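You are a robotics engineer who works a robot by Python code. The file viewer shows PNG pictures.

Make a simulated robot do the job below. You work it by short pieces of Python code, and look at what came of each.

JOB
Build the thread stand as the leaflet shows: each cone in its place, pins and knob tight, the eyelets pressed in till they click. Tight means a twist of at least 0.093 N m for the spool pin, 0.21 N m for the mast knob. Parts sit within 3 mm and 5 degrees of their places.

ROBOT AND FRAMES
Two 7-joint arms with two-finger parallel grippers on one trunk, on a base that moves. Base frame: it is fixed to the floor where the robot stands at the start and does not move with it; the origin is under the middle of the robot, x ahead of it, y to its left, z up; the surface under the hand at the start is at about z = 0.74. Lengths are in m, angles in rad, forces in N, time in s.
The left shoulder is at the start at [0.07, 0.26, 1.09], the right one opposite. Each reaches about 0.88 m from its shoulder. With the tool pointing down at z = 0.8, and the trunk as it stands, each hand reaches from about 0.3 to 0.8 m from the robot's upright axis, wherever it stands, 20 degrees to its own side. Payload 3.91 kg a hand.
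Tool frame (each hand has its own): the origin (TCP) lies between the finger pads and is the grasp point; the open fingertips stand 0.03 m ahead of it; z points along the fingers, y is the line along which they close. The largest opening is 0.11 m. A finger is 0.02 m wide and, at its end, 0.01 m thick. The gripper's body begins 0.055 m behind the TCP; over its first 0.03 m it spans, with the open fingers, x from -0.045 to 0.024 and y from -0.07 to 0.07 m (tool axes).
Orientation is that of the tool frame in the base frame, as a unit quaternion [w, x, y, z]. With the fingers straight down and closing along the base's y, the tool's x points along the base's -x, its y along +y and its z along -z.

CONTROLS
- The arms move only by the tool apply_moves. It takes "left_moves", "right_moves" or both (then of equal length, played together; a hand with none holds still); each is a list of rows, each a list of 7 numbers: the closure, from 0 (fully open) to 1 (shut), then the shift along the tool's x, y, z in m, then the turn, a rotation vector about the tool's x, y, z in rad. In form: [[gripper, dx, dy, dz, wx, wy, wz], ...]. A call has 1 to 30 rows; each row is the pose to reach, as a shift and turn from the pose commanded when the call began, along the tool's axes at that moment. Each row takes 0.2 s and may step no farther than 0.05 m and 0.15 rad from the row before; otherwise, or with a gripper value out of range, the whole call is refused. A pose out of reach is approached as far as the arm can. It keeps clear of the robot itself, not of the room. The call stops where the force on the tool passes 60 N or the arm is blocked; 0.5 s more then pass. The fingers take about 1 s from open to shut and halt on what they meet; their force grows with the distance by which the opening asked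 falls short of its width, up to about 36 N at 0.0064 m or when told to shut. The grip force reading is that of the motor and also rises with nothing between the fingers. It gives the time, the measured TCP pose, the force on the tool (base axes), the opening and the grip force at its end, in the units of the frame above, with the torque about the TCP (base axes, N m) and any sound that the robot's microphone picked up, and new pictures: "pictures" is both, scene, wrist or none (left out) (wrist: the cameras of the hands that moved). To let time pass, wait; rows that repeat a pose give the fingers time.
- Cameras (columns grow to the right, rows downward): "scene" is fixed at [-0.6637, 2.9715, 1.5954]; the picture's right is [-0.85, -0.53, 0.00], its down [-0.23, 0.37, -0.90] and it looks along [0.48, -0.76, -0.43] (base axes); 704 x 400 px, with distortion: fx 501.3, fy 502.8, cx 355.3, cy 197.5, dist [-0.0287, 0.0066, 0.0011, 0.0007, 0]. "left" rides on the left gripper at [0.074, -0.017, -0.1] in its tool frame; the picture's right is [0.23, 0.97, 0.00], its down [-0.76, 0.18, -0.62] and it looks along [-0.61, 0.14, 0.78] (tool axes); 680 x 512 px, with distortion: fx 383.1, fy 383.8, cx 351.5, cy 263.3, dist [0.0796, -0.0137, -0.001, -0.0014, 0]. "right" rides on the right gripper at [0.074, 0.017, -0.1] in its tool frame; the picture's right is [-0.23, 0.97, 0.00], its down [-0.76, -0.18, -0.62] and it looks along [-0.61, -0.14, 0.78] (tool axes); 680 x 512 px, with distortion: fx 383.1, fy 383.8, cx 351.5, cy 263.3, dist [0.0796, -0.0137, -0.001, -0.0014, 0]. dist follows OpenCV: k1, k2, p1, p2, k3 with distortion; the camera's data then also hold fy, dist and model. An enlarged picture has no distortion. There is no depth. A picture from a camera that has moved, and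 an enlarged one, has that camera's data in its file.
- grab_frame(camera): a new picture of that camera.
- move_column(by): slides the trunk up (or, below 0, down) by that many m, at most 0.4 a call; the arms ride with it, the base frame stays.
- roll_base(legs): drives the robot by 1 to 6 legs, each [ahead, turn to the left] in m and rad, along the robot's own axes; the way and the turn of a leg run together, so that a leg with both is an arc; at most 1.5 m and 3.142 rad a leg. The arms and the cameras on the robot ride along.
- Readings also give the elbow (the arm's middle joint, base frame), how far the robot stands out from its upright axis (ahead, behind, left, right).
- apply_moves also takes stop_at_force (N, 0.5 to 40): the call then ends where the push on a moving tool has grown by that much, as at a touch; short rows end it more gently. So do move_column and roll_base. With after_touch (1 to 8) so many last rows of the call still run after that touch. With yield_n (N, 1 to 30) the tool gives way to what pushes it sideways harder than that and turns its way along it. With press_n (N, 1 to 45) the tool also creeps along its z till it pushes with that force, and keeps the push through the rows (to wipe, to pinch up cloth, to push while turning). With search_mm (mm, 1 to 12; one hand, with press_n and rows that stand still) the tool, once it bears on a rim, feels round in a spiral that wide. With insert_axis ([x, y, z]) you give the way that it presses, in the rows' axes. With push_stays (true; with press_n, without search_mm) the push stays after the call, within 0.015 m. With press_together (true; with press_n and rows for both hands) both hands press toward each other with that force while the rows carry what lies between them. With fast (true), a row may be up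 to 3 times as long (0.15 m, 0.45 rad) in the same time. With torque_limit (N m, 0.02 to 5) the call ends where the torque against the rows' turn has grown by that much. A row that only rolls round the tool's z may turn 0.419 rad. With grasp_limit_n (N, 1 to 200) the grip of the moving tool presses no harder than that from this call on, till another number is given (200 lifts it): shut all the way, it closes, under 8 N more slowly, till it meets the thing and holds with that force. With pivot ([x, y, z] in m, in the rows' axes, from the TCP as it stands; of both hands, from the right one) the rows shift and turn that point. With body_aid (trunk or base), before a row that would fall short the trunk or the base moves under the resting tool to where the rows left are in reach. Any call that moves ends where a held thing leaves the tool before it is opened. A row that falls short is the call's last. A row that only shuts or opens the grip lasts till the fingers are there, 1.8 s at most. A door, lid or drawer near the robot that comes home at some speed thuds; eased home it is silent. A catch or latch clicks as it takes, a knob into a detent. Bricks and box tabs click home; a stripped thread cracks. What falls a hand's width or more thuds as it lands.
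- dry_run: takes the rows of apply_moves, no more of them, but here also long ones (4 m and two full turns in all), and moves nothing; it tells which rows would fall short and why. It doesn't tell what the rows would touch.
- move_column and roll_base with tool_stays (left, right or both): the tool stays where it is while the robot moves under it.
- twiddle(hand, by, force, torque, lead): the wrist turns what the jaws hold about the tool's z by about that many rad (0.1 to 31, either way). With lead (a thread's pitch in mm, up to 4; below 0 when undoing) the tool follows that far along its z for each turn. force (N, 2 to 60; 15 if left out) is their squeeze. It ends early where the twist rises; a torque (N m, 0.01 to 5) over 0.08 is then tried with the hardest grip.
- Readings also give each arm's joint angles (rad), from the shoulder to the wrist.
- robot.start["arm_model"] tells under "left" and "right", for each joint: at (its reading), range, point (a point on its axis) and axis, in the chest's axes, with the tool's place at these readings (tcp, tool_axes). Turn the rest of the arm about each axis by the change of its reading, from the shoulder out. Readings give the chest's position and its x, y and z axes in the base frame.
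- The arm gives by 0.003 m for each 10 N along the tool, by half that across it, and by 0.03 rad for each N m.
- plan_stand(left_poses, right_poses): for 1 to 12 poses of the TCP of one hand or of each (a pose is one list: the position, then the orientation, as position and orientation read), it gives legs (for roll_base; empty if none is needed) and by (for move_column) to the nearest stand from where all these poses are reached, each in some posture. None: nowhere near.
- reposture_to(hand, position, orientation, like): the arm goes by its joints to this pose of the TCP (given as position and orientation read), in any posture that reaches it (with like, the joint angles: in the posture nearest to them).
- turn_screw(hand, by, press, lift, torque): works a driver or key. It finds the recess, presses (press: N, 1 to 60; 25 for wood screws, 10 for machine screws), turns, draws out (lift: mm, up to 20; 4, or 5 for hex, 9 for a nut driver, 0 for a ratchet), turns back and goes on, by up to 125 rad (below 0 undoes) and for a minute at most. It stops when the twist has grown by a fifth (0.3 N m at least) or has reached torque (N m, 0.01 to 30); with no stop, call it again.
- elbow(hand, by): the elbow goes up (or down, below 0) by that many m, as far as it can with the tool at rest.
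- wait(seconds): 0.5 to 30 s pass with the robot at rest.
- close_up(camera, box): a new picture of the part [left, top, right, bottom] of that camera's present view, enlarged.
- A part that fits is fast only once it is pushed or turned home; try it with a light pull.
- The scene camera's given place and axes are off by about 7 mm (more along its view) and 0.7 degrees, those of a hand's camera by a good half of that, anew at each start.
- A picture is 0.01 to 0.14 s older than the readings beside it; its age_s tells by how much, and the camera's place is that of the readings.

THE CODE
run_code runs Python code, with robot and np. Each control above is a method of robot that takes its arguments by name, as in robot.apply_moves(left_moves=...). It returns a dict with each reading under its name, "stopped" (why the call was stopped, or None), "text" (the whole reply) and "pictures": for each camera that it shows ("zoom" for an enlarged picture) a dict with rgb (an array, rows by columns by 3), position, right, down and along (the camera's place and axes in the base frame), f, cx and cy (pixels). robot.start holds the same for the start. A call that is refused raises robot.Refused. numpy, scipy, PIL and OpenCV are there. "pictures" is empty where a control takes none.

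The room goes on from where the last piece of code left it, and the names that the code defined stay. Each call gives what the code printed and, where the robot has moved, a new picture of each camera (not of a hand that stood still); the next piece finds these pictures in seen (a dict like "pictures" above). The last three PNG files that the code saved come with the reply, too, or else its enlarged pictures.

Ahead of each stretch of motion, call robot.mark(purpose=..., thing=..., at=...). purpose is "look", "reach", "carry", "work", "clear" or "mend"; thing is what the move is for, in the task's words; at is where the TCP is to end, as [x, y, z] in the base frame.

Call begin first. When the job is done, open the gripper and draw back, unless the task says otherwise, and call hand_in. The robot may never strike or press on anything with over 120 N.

Request:
begin()

```text
The code runs in /workdir/runs/start0.
time: 0.0
left_position: [0.5921, 0.2403, 1.0662]
left_orientation: [0.0, 0.0, 1.0, 0.0]
left_wrist_force: [-0.3, -0.2, 0.7]
left_moment: [0.02, -0.01, -0.02]
left_gripper_width: 0.1101
left_grip_force: 0.0
left_joint angles: [2.26, 0.291, -2.164, 1.264, -1.459, 0.728, 2.382]
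left_elbow: [0.365, 0.3485, 1.3121]
right_position: [0.5714, -0.2738, 0.9603]
right_orientation: [0.0, 0.0, 1.0, 0.0]
right_wrist_force: [0.6, -0.1, 0.7]
right_moment: [0.0, -0.01, 0.03]
right_gripper_width: 0.1101
right_grip_force: 0.1
right_joint angles: [2.033, 0.518, -1.943, 1.529, -1.459, 0.405, 2.529]
right_elbow: [0.3845, -0.42, 1.2342]
trunk travel left (down, up): [-0.6, 0.34]
robot x, y, heading: [0.0004, 0.0028, 0.002]
stands out: [0.646, 0.284, 0.428, 0.502]
chest position: [0.0003, 0.0004, 1.0916]
chest axes: [[1.0, 0.0, -0.0002], [0.0, 1.0, 0.0], [0.0002, 0.0, 1.0]]
at 0 s; pictures: scene, right, left
```

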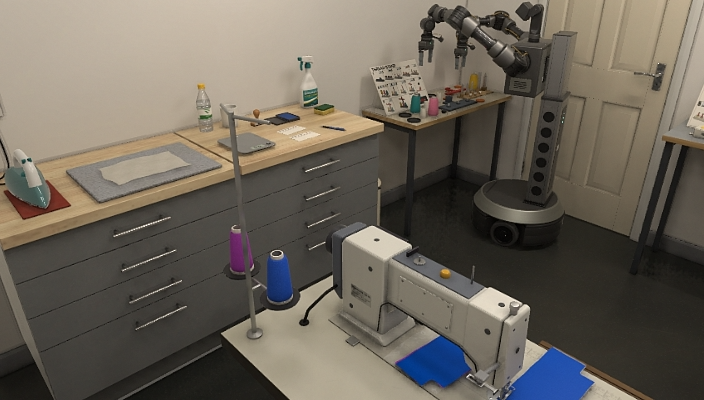

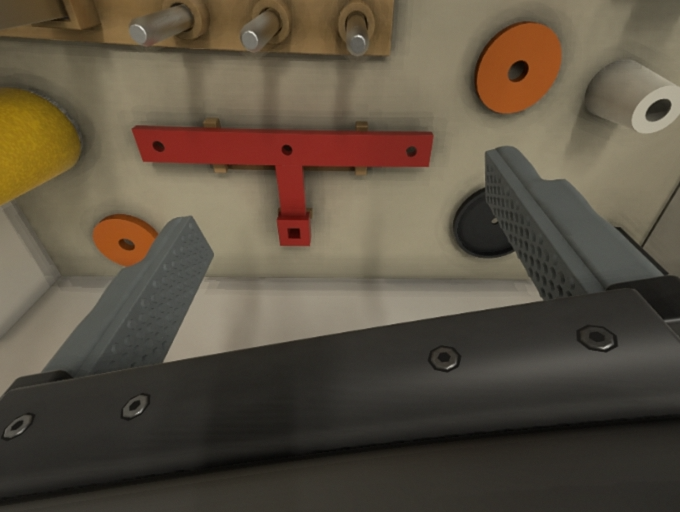

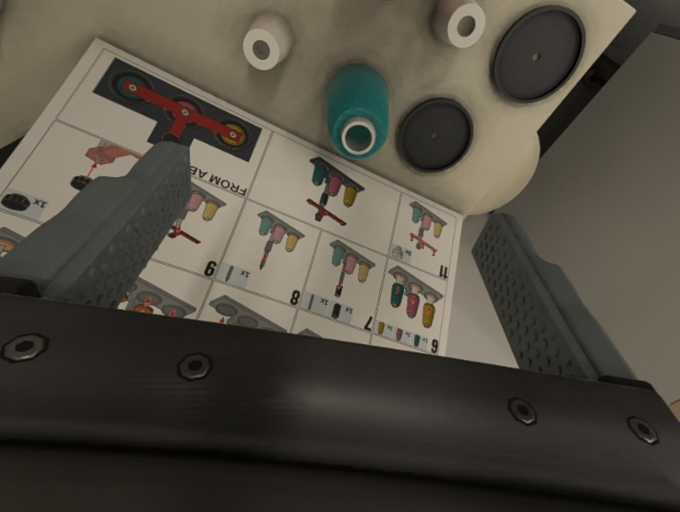

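```python
import numpy as np
from PIL import Image
print(robot.start.keys())
print({k:(v if k!='rgb' else v.shape) for k,v in robot.start['pictures']['left'].items()})
print(robot.start['arm_model'])
r=robot.close_up(camera='scene',box=[360,50,520,140])
print(r['text'])
r2=robot.close_up(camera='scene',box=[365,55,435,120])
print(r2['pictures']['zoom']['rgb'].shape)
```

```text
dict_keys(['stopped', 'text', 'time', 'left_position', 'left_orientation', 'left_wrist_force', 'left_moment', 'left_gripper_width', 'left_grip_force', 'left_joint angles', 'left_elbow', 'right_position', 'right_orientation', 'right_wrist_force', 'right_moment', 'right_gripper_width', 'right_grip_force', 'right_joint angles', 'right_elbow', 'trunk travel left (down, up)', 'robot x, y, heading', 'stands out', 'chest position', 'chest axes', 'pictures', 'arm_model'])
{'position': array([0.5183, 0.2233, 1.1665]), 'right': array([-2.266e-01,  9.740e-01,  3.000e-04]), 'down': array([0.7622, 0.1771, 0.6226]), 'along': array([ 0.6063,  0.1414, -0.7825]), 'f': 383.1, 'cx': 351.5, 'cy': 263.3, 'fy': 383.8, 'dist': array([ 0.0796, -0.0137, -0.001 , -0.0014,  0.    ]), 'model': 'radial', 'age_s': 0.043, 'rgb': (512, 680, 3)}
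{'left': {'at': [2.26055, 0.29112, -2.16456, 1.26292, -1.45997, 0.72867, 2.3815], 'range': [[-1.15192, 2.96706], [-0.40143, 2.56563], [-2.56563, 2.56563], [0.03491, 2.51327], [-1.46608, 1.46608], [-2.00713, 2.00713], [-3.00197, 3.00197]], 'point': [[0.0698, 0.1878, 0.0001], [0.0698, 0.2602, 0.0001], [0.1536, 0.2928, 0.0693], [0.3661, 0.3442, 0.2221], [0.5541, 0.2047, 0.2237], [0.5916, 0.2402, 0.1658], [0.5916, 0.2402, 0.1108]], 'axis': [[0.0, -1.0, 0.0], [-0.6365, 0.0, 0.7713], [-0.7389, -0.287, -0.6097], [0.4037, 0.536, -0.7415], [-0.5406, -0.5141, -0.6659], [-0.6889, 0.7249, -0.0003], [-0.0003, 0.0001, 1.0]], 'slides': [False, False, False, False, False, False, False], 'tcp': [0.5916, 0.2402, -0.0242], 'tool_axes': [[-1.0, 0.0001, -0.0003], [0.0001, 1.0, -0.0001], [0.0003, -0.0001, -1.0]]}, 'right': {'at': [2.03418, 0.51801, -1.94255, 1.52821, -1.45997, 0.40404, 2.52828], 'range': [[-1.15192, 2.96706], [-0.40143, 2.56563], [-2.56563, 2.56563], [0.03491, 2.51327], [-1.46608, 1.46608], [-2.00713, 2.00713], [-3.00197, 3.00197]], 'point': [[0.0698, -0.1878, 0.0001], [0.0698, -0.2601, 0.0001], [0.158, -0.3163, 0.0442], [0.3817, -0.4224, 0.1434], [0.546, -0.256, 0.1319], [0.5709, -0.2736, 0.0607], [0.5709, -0.2736, 0.0057]], 'axis': [[0.0, -1.0, 0.0], [0.4471, 0.0, -0.8945], [0.7771, -0.4952, 0.3885], [-0.2557, 0.3156, 0.9138], [0.7519, -0.5292, 0.3932], [0.5757, 0.8177, -0.0003], [-0.0001, -0.0003, -1.0]], 'slides': [False, False, False, False, False, False, False], 'tcp': [0.5709, -0.2736, -0.1293], 'tool_axes': [[-1.0, 0.0001, 0.0001], [0.0001, 1.0, -0.0003], [-0.0001, -0.0003, -1.0]]}}
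4.38 times; it has an f, cx and cy of its own
(397, 704, 3)
at 0 s; pictures: 002_zoom.png, 003_zoom.png
```

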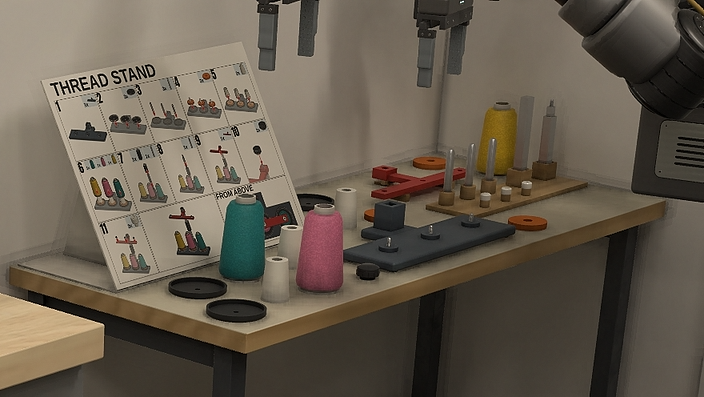

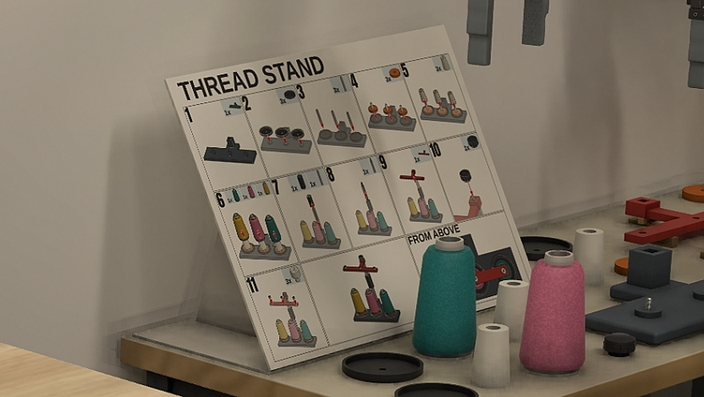

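```python
import cv2
def save(a,name): Image.fromarray(a).save(name)
def zoom(cam,box,name=None):
    r=robot.close_up(camera=cam,box=box); p=r['pictures']['zoom']
    if name: save(p['rgb'],name)
    return p
p=zoom('scene',[368,57,430,118])
print(p['rgb'].shape,p['f'])
p1=zoom('scene',[425,70,505,125])
p2=zoom('scene',[385,85,465,135])
```

```text
(397, 704, 3) 3249.8
at 0 s; pictures: 004_zoom.png, 005_zoom.png, 006_zoom.png
```

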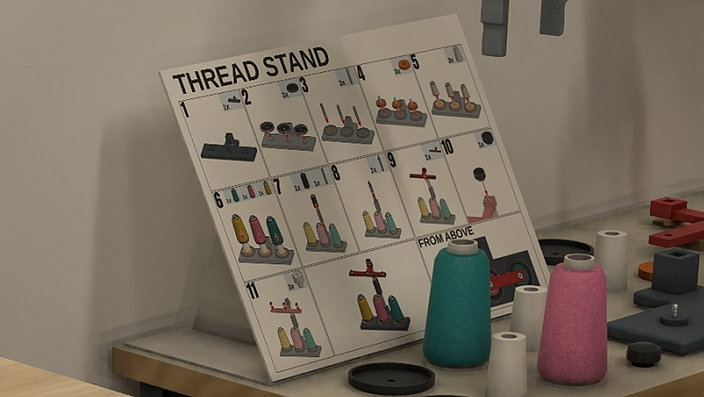

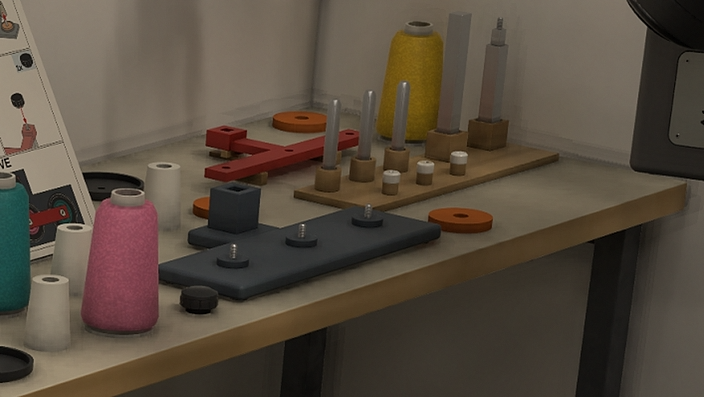

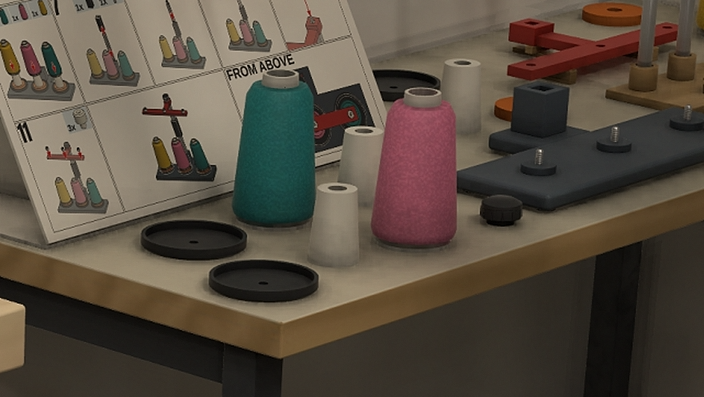

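```python
p=zoom('left',[80,40,280,190]); save(p['rgb'][::-1,::-1].copy(),'a.png')
p=zoom('left',[250,130,470,360]); save(p['rgb'][::-1,::-1].copy(),'b.png')
p=zoom('left',[0,100,280,330]); save(p['rgb'][::-1,::-1].copy(),'c.png')
```

```text
at 0 s; pictures: a.png, b.png, c.png
```

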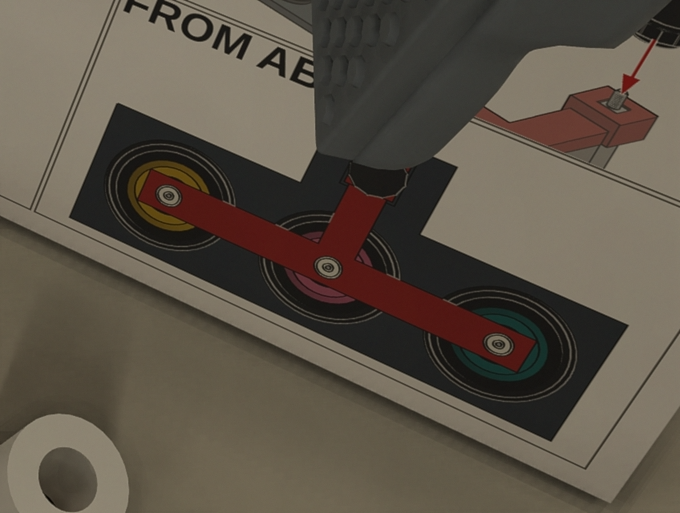

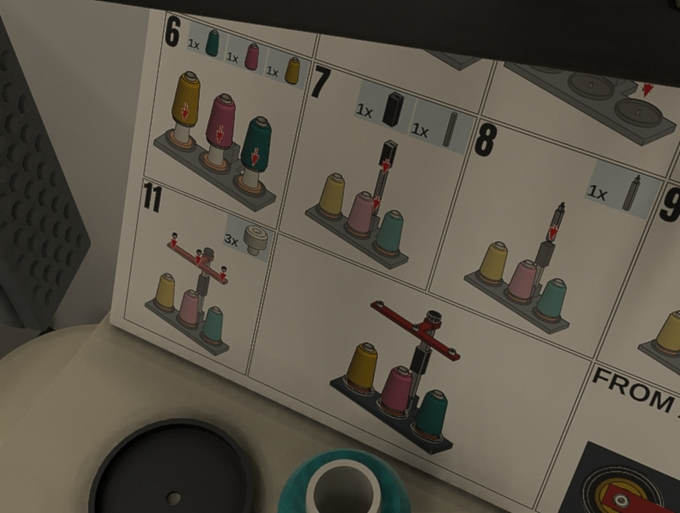

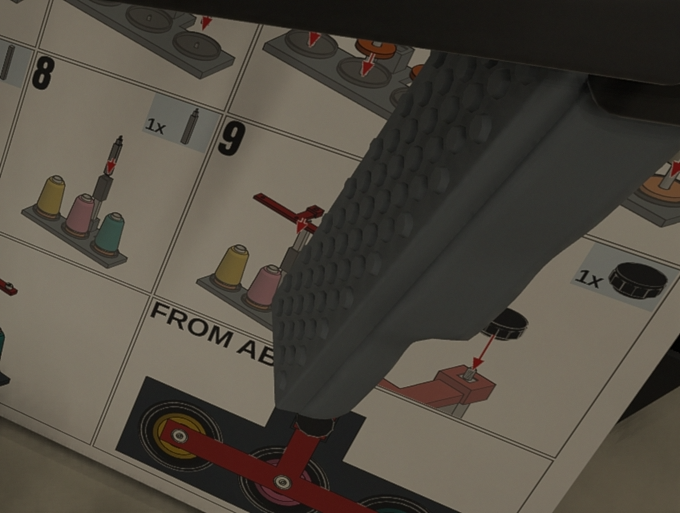

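```python
p=zoom('left',[295,235,395,340]); save(p['rgb'][::-1,::-1].copy(),'a.png')
p=zoom('left',[290,145,400,235]); save(p['rgb'][::-1,::-1].copy(),'b.png')
p=zoom('left',[370,190,460,355]); save(p['rgb'][::-1,::-1].copy(),'c.png')
```

```text
at 0 s; pictures: a.png, b.png, c.png
```

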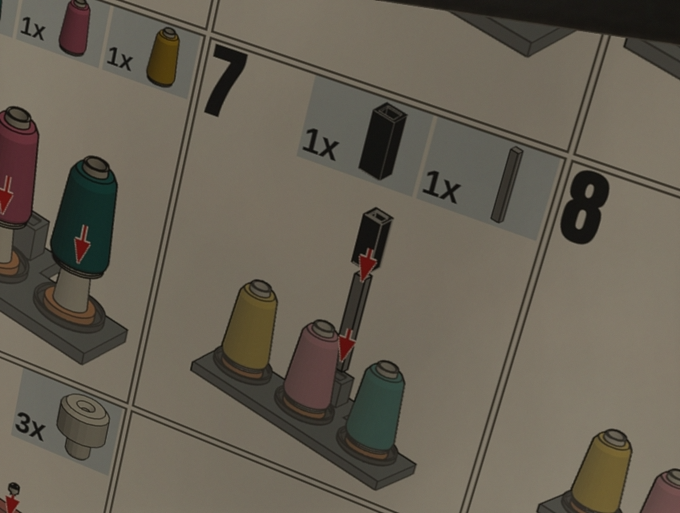

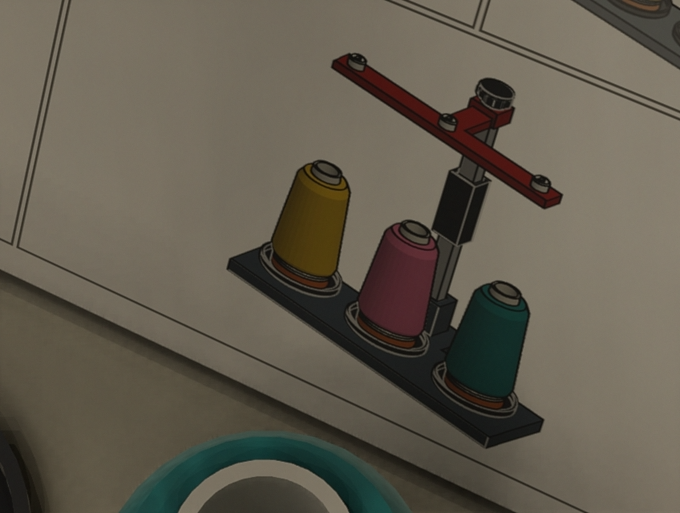

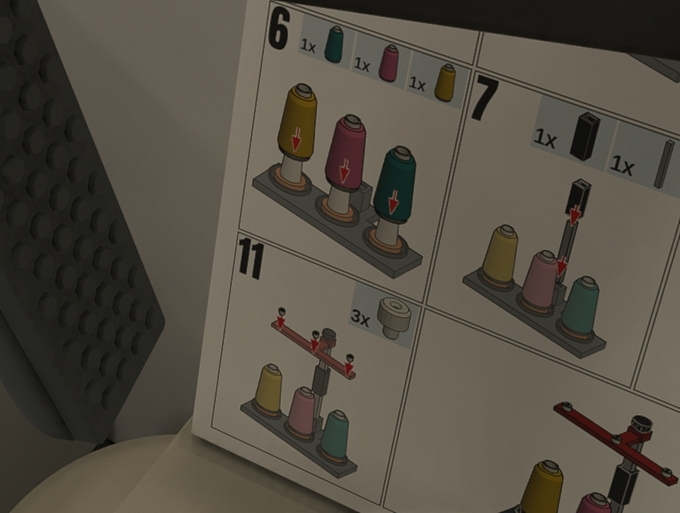

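```python
def zoomup(cam,box,name,k=2,flip=False):
    p=zoom(cam,box); a=p['rgb']
    if flip: a=a[::-1,::-1].copy()
    a=cv2.resize(a,None,fx=k,fy=k,interpolation=cv2.INTER_CUBIC); save(a,name); return p
p=zoomup('scene',[370,62,420,90],'a.png',2)
p=zoomup('scene',[455,68,510,105],'b.png',2)
p=zoomup('scene',[425,85,475,115],'c.png',2)
```

```text
at 0 s; pictures: a.png, b.png, c.png
```

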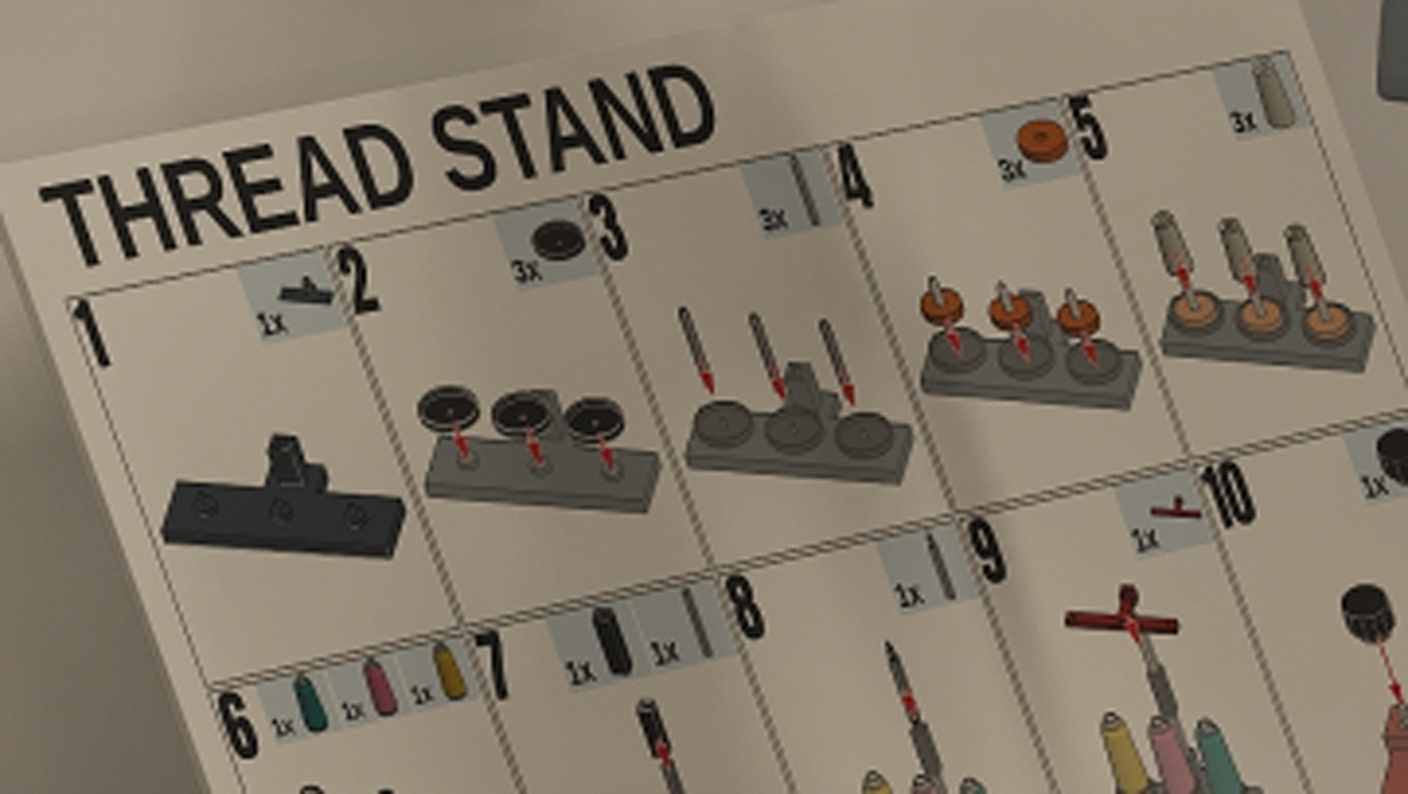

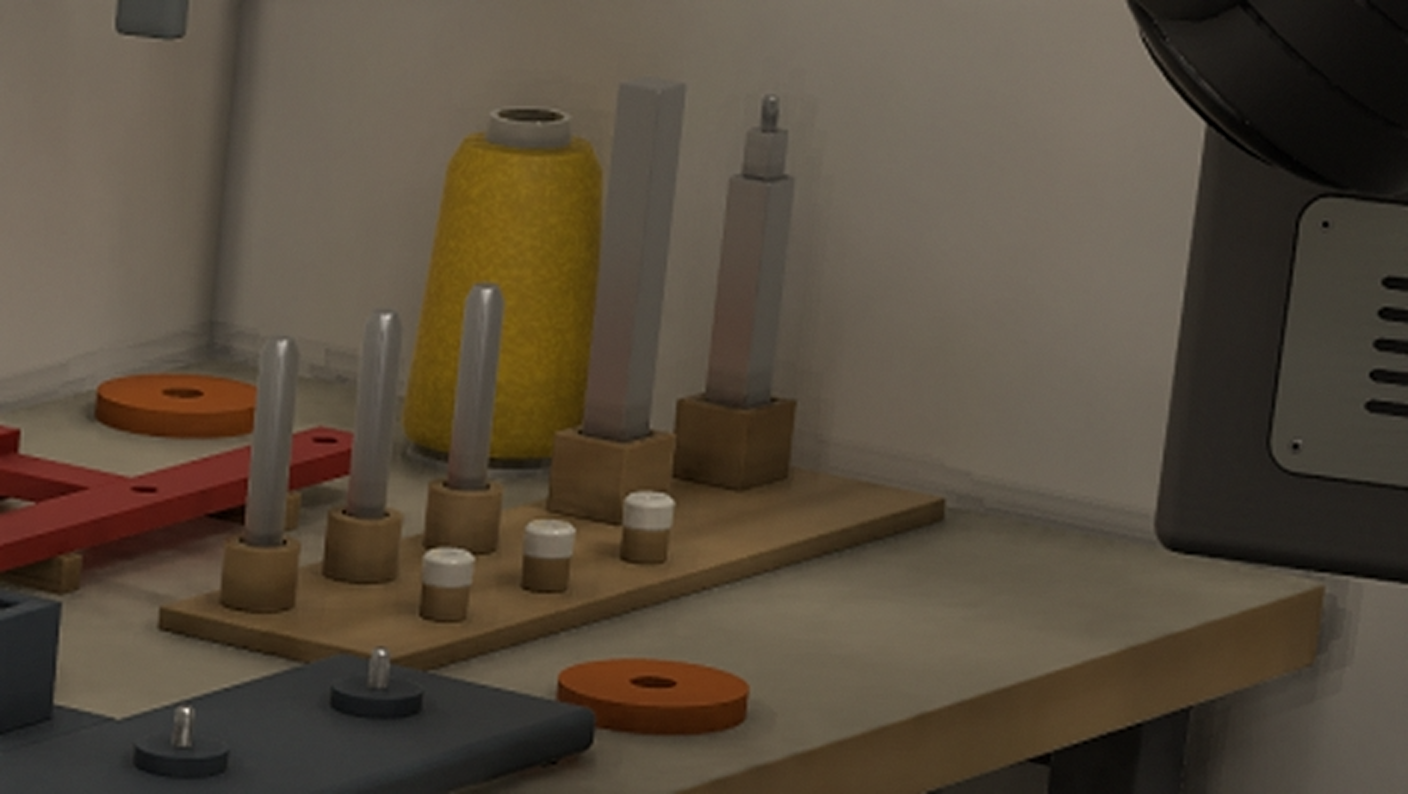

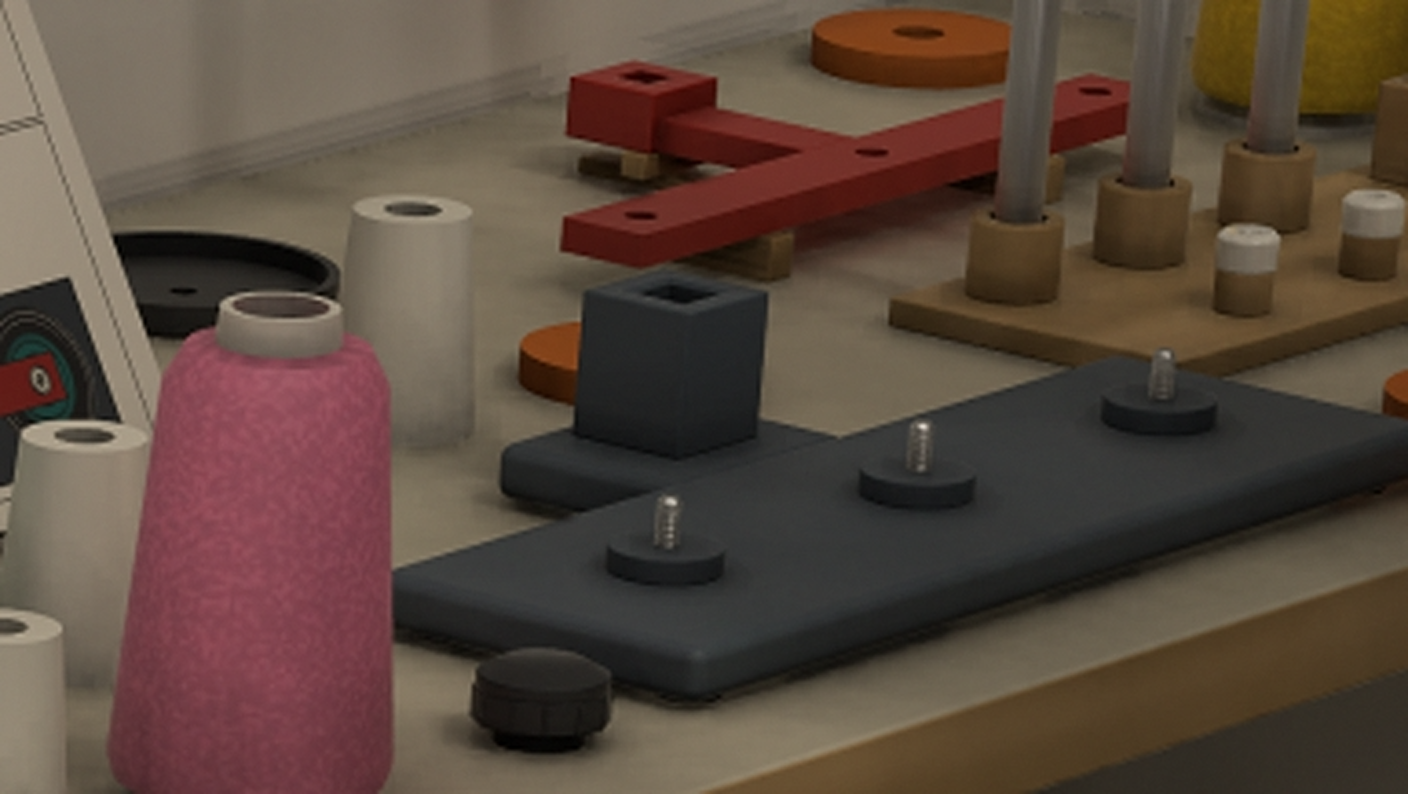

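```python
from scipy.spatial.transform import Rotation as Rot
np.set_printoptions(precision=4,suppress=True,linewidth=160)
def ray(p,u,v):
    f=p['f']; fy=p.get('fy',f)
    if p.get('dist') is not None and np.any(p.get('dist')):
        K=np.array([[f,0,p['cx']],[0,fy,p['cy']],[0,0,1.]])
        xy=cv2.undistortPointsIter(np.array([[[u,v]]],float),K,np.array(p['dist'],float),None,None,(3,50,1e-9))[0,0]
    else: xy=np.array([(u-p['cx'])/f,(v-p['cy'])/fy])
    d=xy[0]*np.array(p['right'])+xy[1]*np.array(p['down'])+np.array(p['along'])
    return np.array(p['position']),d/np.linalg.norm(d)
def onz(p,u,v,z):
    o,d=ray(p,u,v); return o+d*(z-o[2])/d[2]
def proj(p,X):
    X=np.atleast_2d(X)-np.array(p['position'])
    c=np.stack([X@p['right'],X@p['down'],X@p['along']],1)
    x=c[:,0]/c[:,2]; y=c[:,1]/c[:,2]
    if p.get('dist') is not None and np.any(p.get('dist')):
        k1,k2,p1,p2,k3=p['dist']; r2=x*x+y*y; s=1+k1*r2+k2*r2*r2+k3*r2**3
        x,y=x*s+2*p1*x*y+p2*(r2+2*x*x), y*s+p1*(r2+2*y*y)+2*p2*x*y
    return np.squeeze(np.stack([p['cx']+p['f']*x,p['cy']+p.get('fy',p['f'])*y],1))
def tri(obs):
    A=np.zeros((3,3)); b=np.zeros(3); rs=[]
    for p,u,v in obs:
        o,d=ray(p,u,v); M=np.eye(3)-np.outer(d,d); A+=M; b+=M@o; rs.append((o,M))
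    X=np.linalg.solve(A,b); return X,[round(float(np.linalg.norm(M@(X-o))),4) for o,M in rs]
S0=robot.start['pictures']['scene']; L0=robot.start['pictures']['left']; R0=robot.start['pictures']['right']
def ortho(p,z,xr=(0.3,0.95),yr=(-0.65,0.6),res=0.001):
    xs=np.arange(xr[1],xr[0],-res); ys=np.arange(yr[1],yr[0],-res)
    Y,X=np.meshgrid(ys,xs); P=np.stack([X.ravel(),Y.ravel(),np.full(X.size,z)],1)
    uv=proj(p,P); dep=(P-p['position'])@p['along']
    c=(P-p['position']); tt=np.hypot(c@p['right'],c@p['down'])/np.maximum(dep,1e-6)
    uv[(dep<=0)|(tt>1.4)]=-1
    return cv2.remap(p['rgb'],uv[:,0].reshape(X.shape).astype(np.float32),uv[:,1].reshape(X.shape).astype(np.float32),cv2.INTER_CUBIC)
def grid(img,xr,yr,res,step=0.05):
    img=img.copy()
    for x in np.arange(np.ceil(xr[0]/step)*step,xr[1],step):
        r=int(round((xr[1]-x)/res)); cv2.line(img,(0,r),(12,r),(0,255,255),1); cv2.putText(img,'%.2f'%x,(14,r+4),0,0.4,(0,255,255),1)
        for y in np.arange(np.ceil(yr[0]/step)*step,yr[1],step):
            c=int(round((yr[1]-y)/res)); cv2.drawMarker(img,(c,r),(0,255,255),cv2.MARKER_CROSS,5,1)
    for y in np.arange(np.ceil(yr[0]/step)*step,yr[1],step):
        c=int(round((yr[1]-y)/res)); cv2.putText(img,'%.2f'%y,(c-16,12),0,0.4,(0,255,255),1)
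    return img
xr=(0.3,0.95); yr=(-0.65,0.6)
a=ortho(L0,0.74); b=ortho(R0,0.74)
m=a.copy(); m[:,600:]=b[:,600:]
save(grid(m,xr,yr,0.001),'a.png')
Z=zoom('scene',[385,70,515,140])
save(grid(ortho(Z,0.74),xr,yr,0.001),'b.png')
```

```text
at 0 s; pictures: a.png, b.png
```

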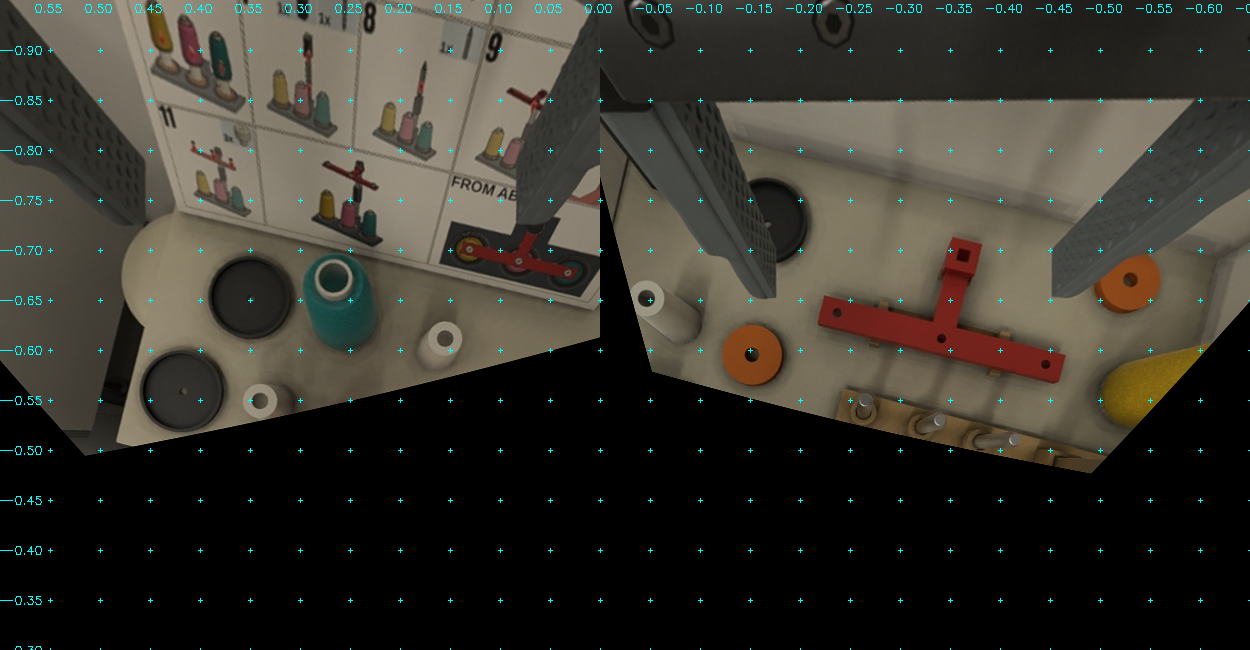

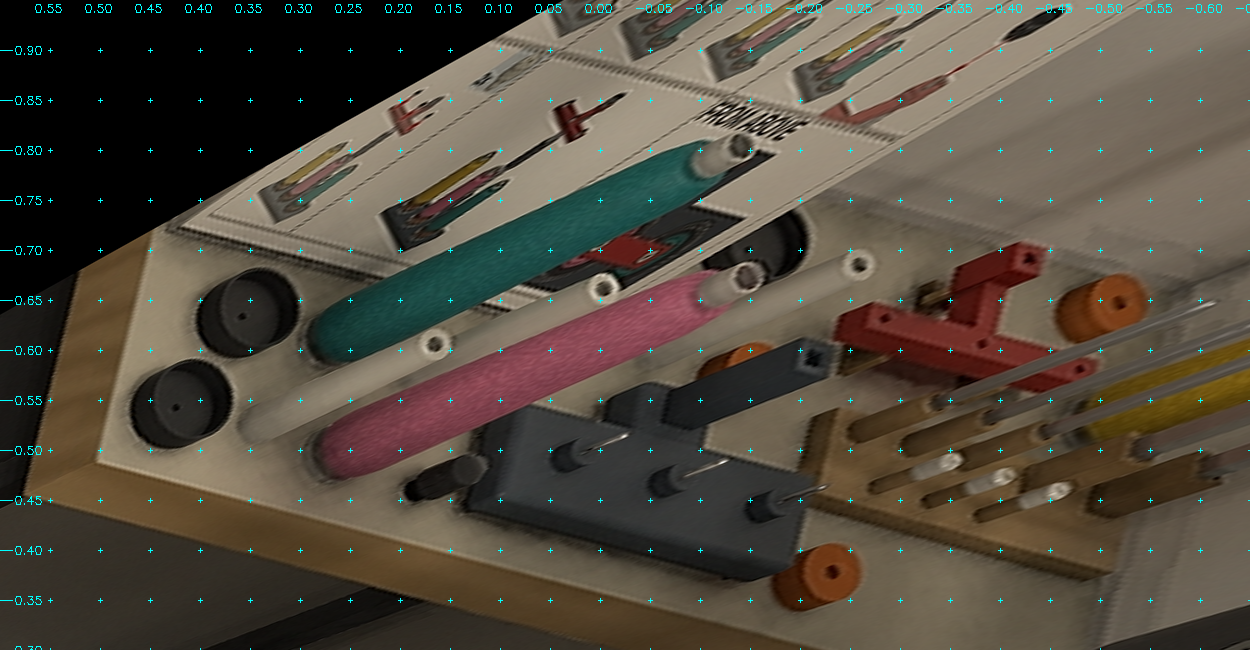

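```python
p=zoomup('scene',[405,5,495,75],'a.png',2)
p=zoom('right',[430,0,680,280]); save(p['rgb'][::-1,::-1].copy(),'b.png')
p=zoom('right',[100,0,440,260]); save(p['rgb'][::-1,::-1].copy(),'c.png')
```

```text
at 0 s; pictures: a.png, b.png, c.png
```

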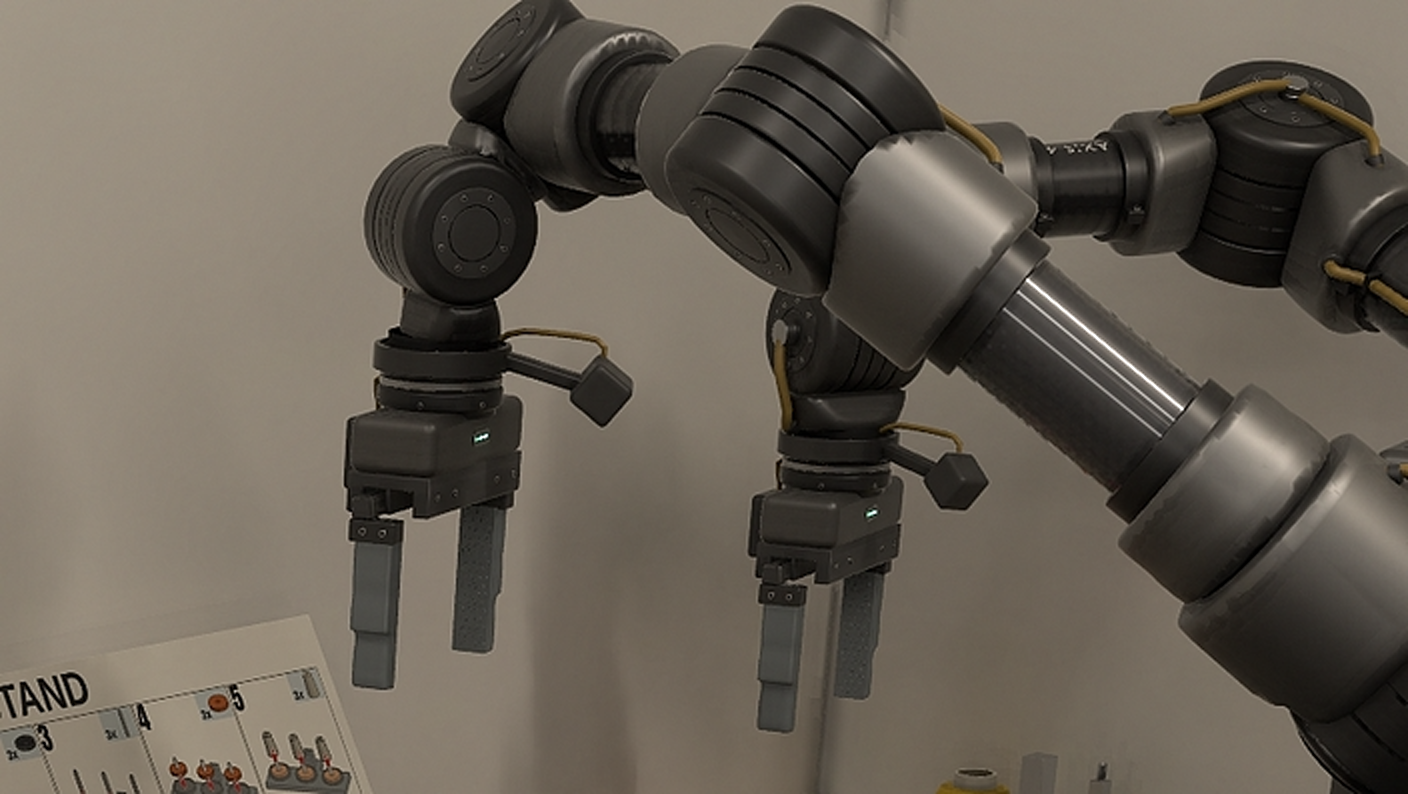

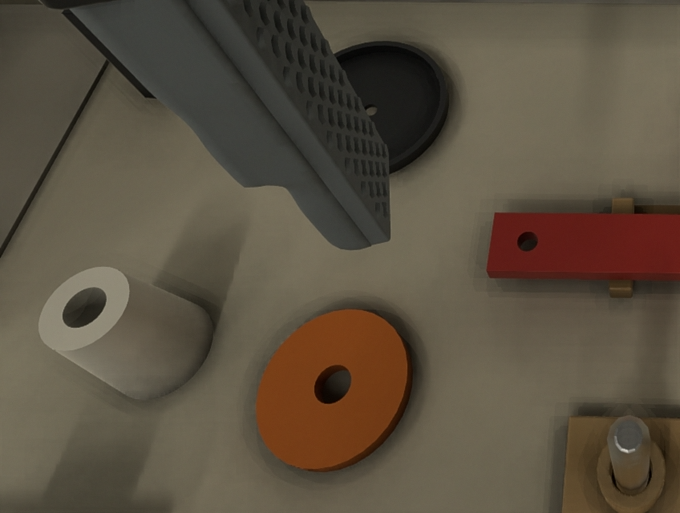

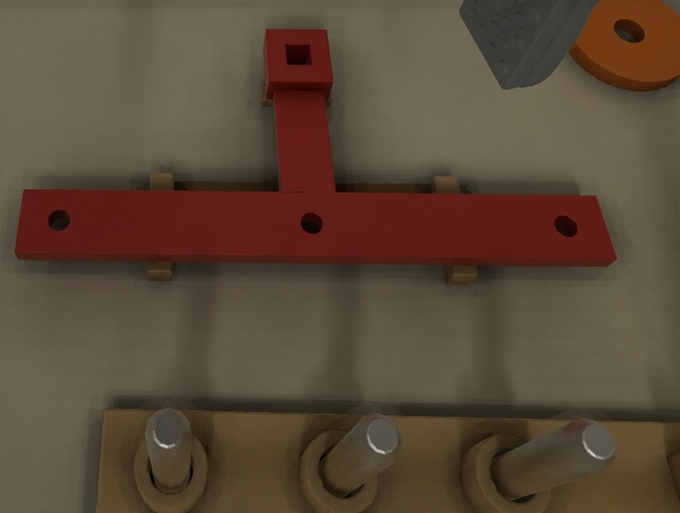

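```python
ZS={}
ZS['a']=zoomup('scene',[392,90,446,126],'a.png',2)
ZS['b']=zoomup('scene',[425,85,479,115],'b.png',2)
ZS['c']=zoomup('scene',[452,68,506,108],'c.png',2)
for k in ZS: print({kk:v for kk,v in ZS[k].items() if kk!='rgb'})
```

```text
{'position': array([-0.6637,  2.9715,  1.5954]), 'right': array([-0.8459, -0.5334,  0.    ]), 'down': array([-0.2314,  0.367 , -0.901 ]), 'along': array([ 0.4806, -0.7621, -0.4339]), 'f': 5509.0, 'cx': -349.1, 'cy': 1181.1, 'age_s': 0.116}
{'position': array([-0.6637,  2.9715,  1.5954]), 'right': array([-0.8459, -0.5334,  0.    ]), 'down': array([-0.2314,  0.367 , -0.901 ]), 'along': array([ 0.4806, -0.7621, -0.4339]), 'f': 6501.0, 'cx': -905.2, 'cy': 1462.5, 'age_s': 0.116}
{'position': array([-0.6637,  2.9715,  1.5954]), 'right': array([-0.8459, -0.5334,  0.    ]), 'down': array([-0.2314,  0.367 , -0.901 ]), 'along': array([ 0.4806, -0.7621, -0.4339]), 'f': 4928.5, 'cx': -868.4, 'cy': 1276.4, 'age_s': 0.116}
at 0 s; pictures: a.png, b.png, c.png
```

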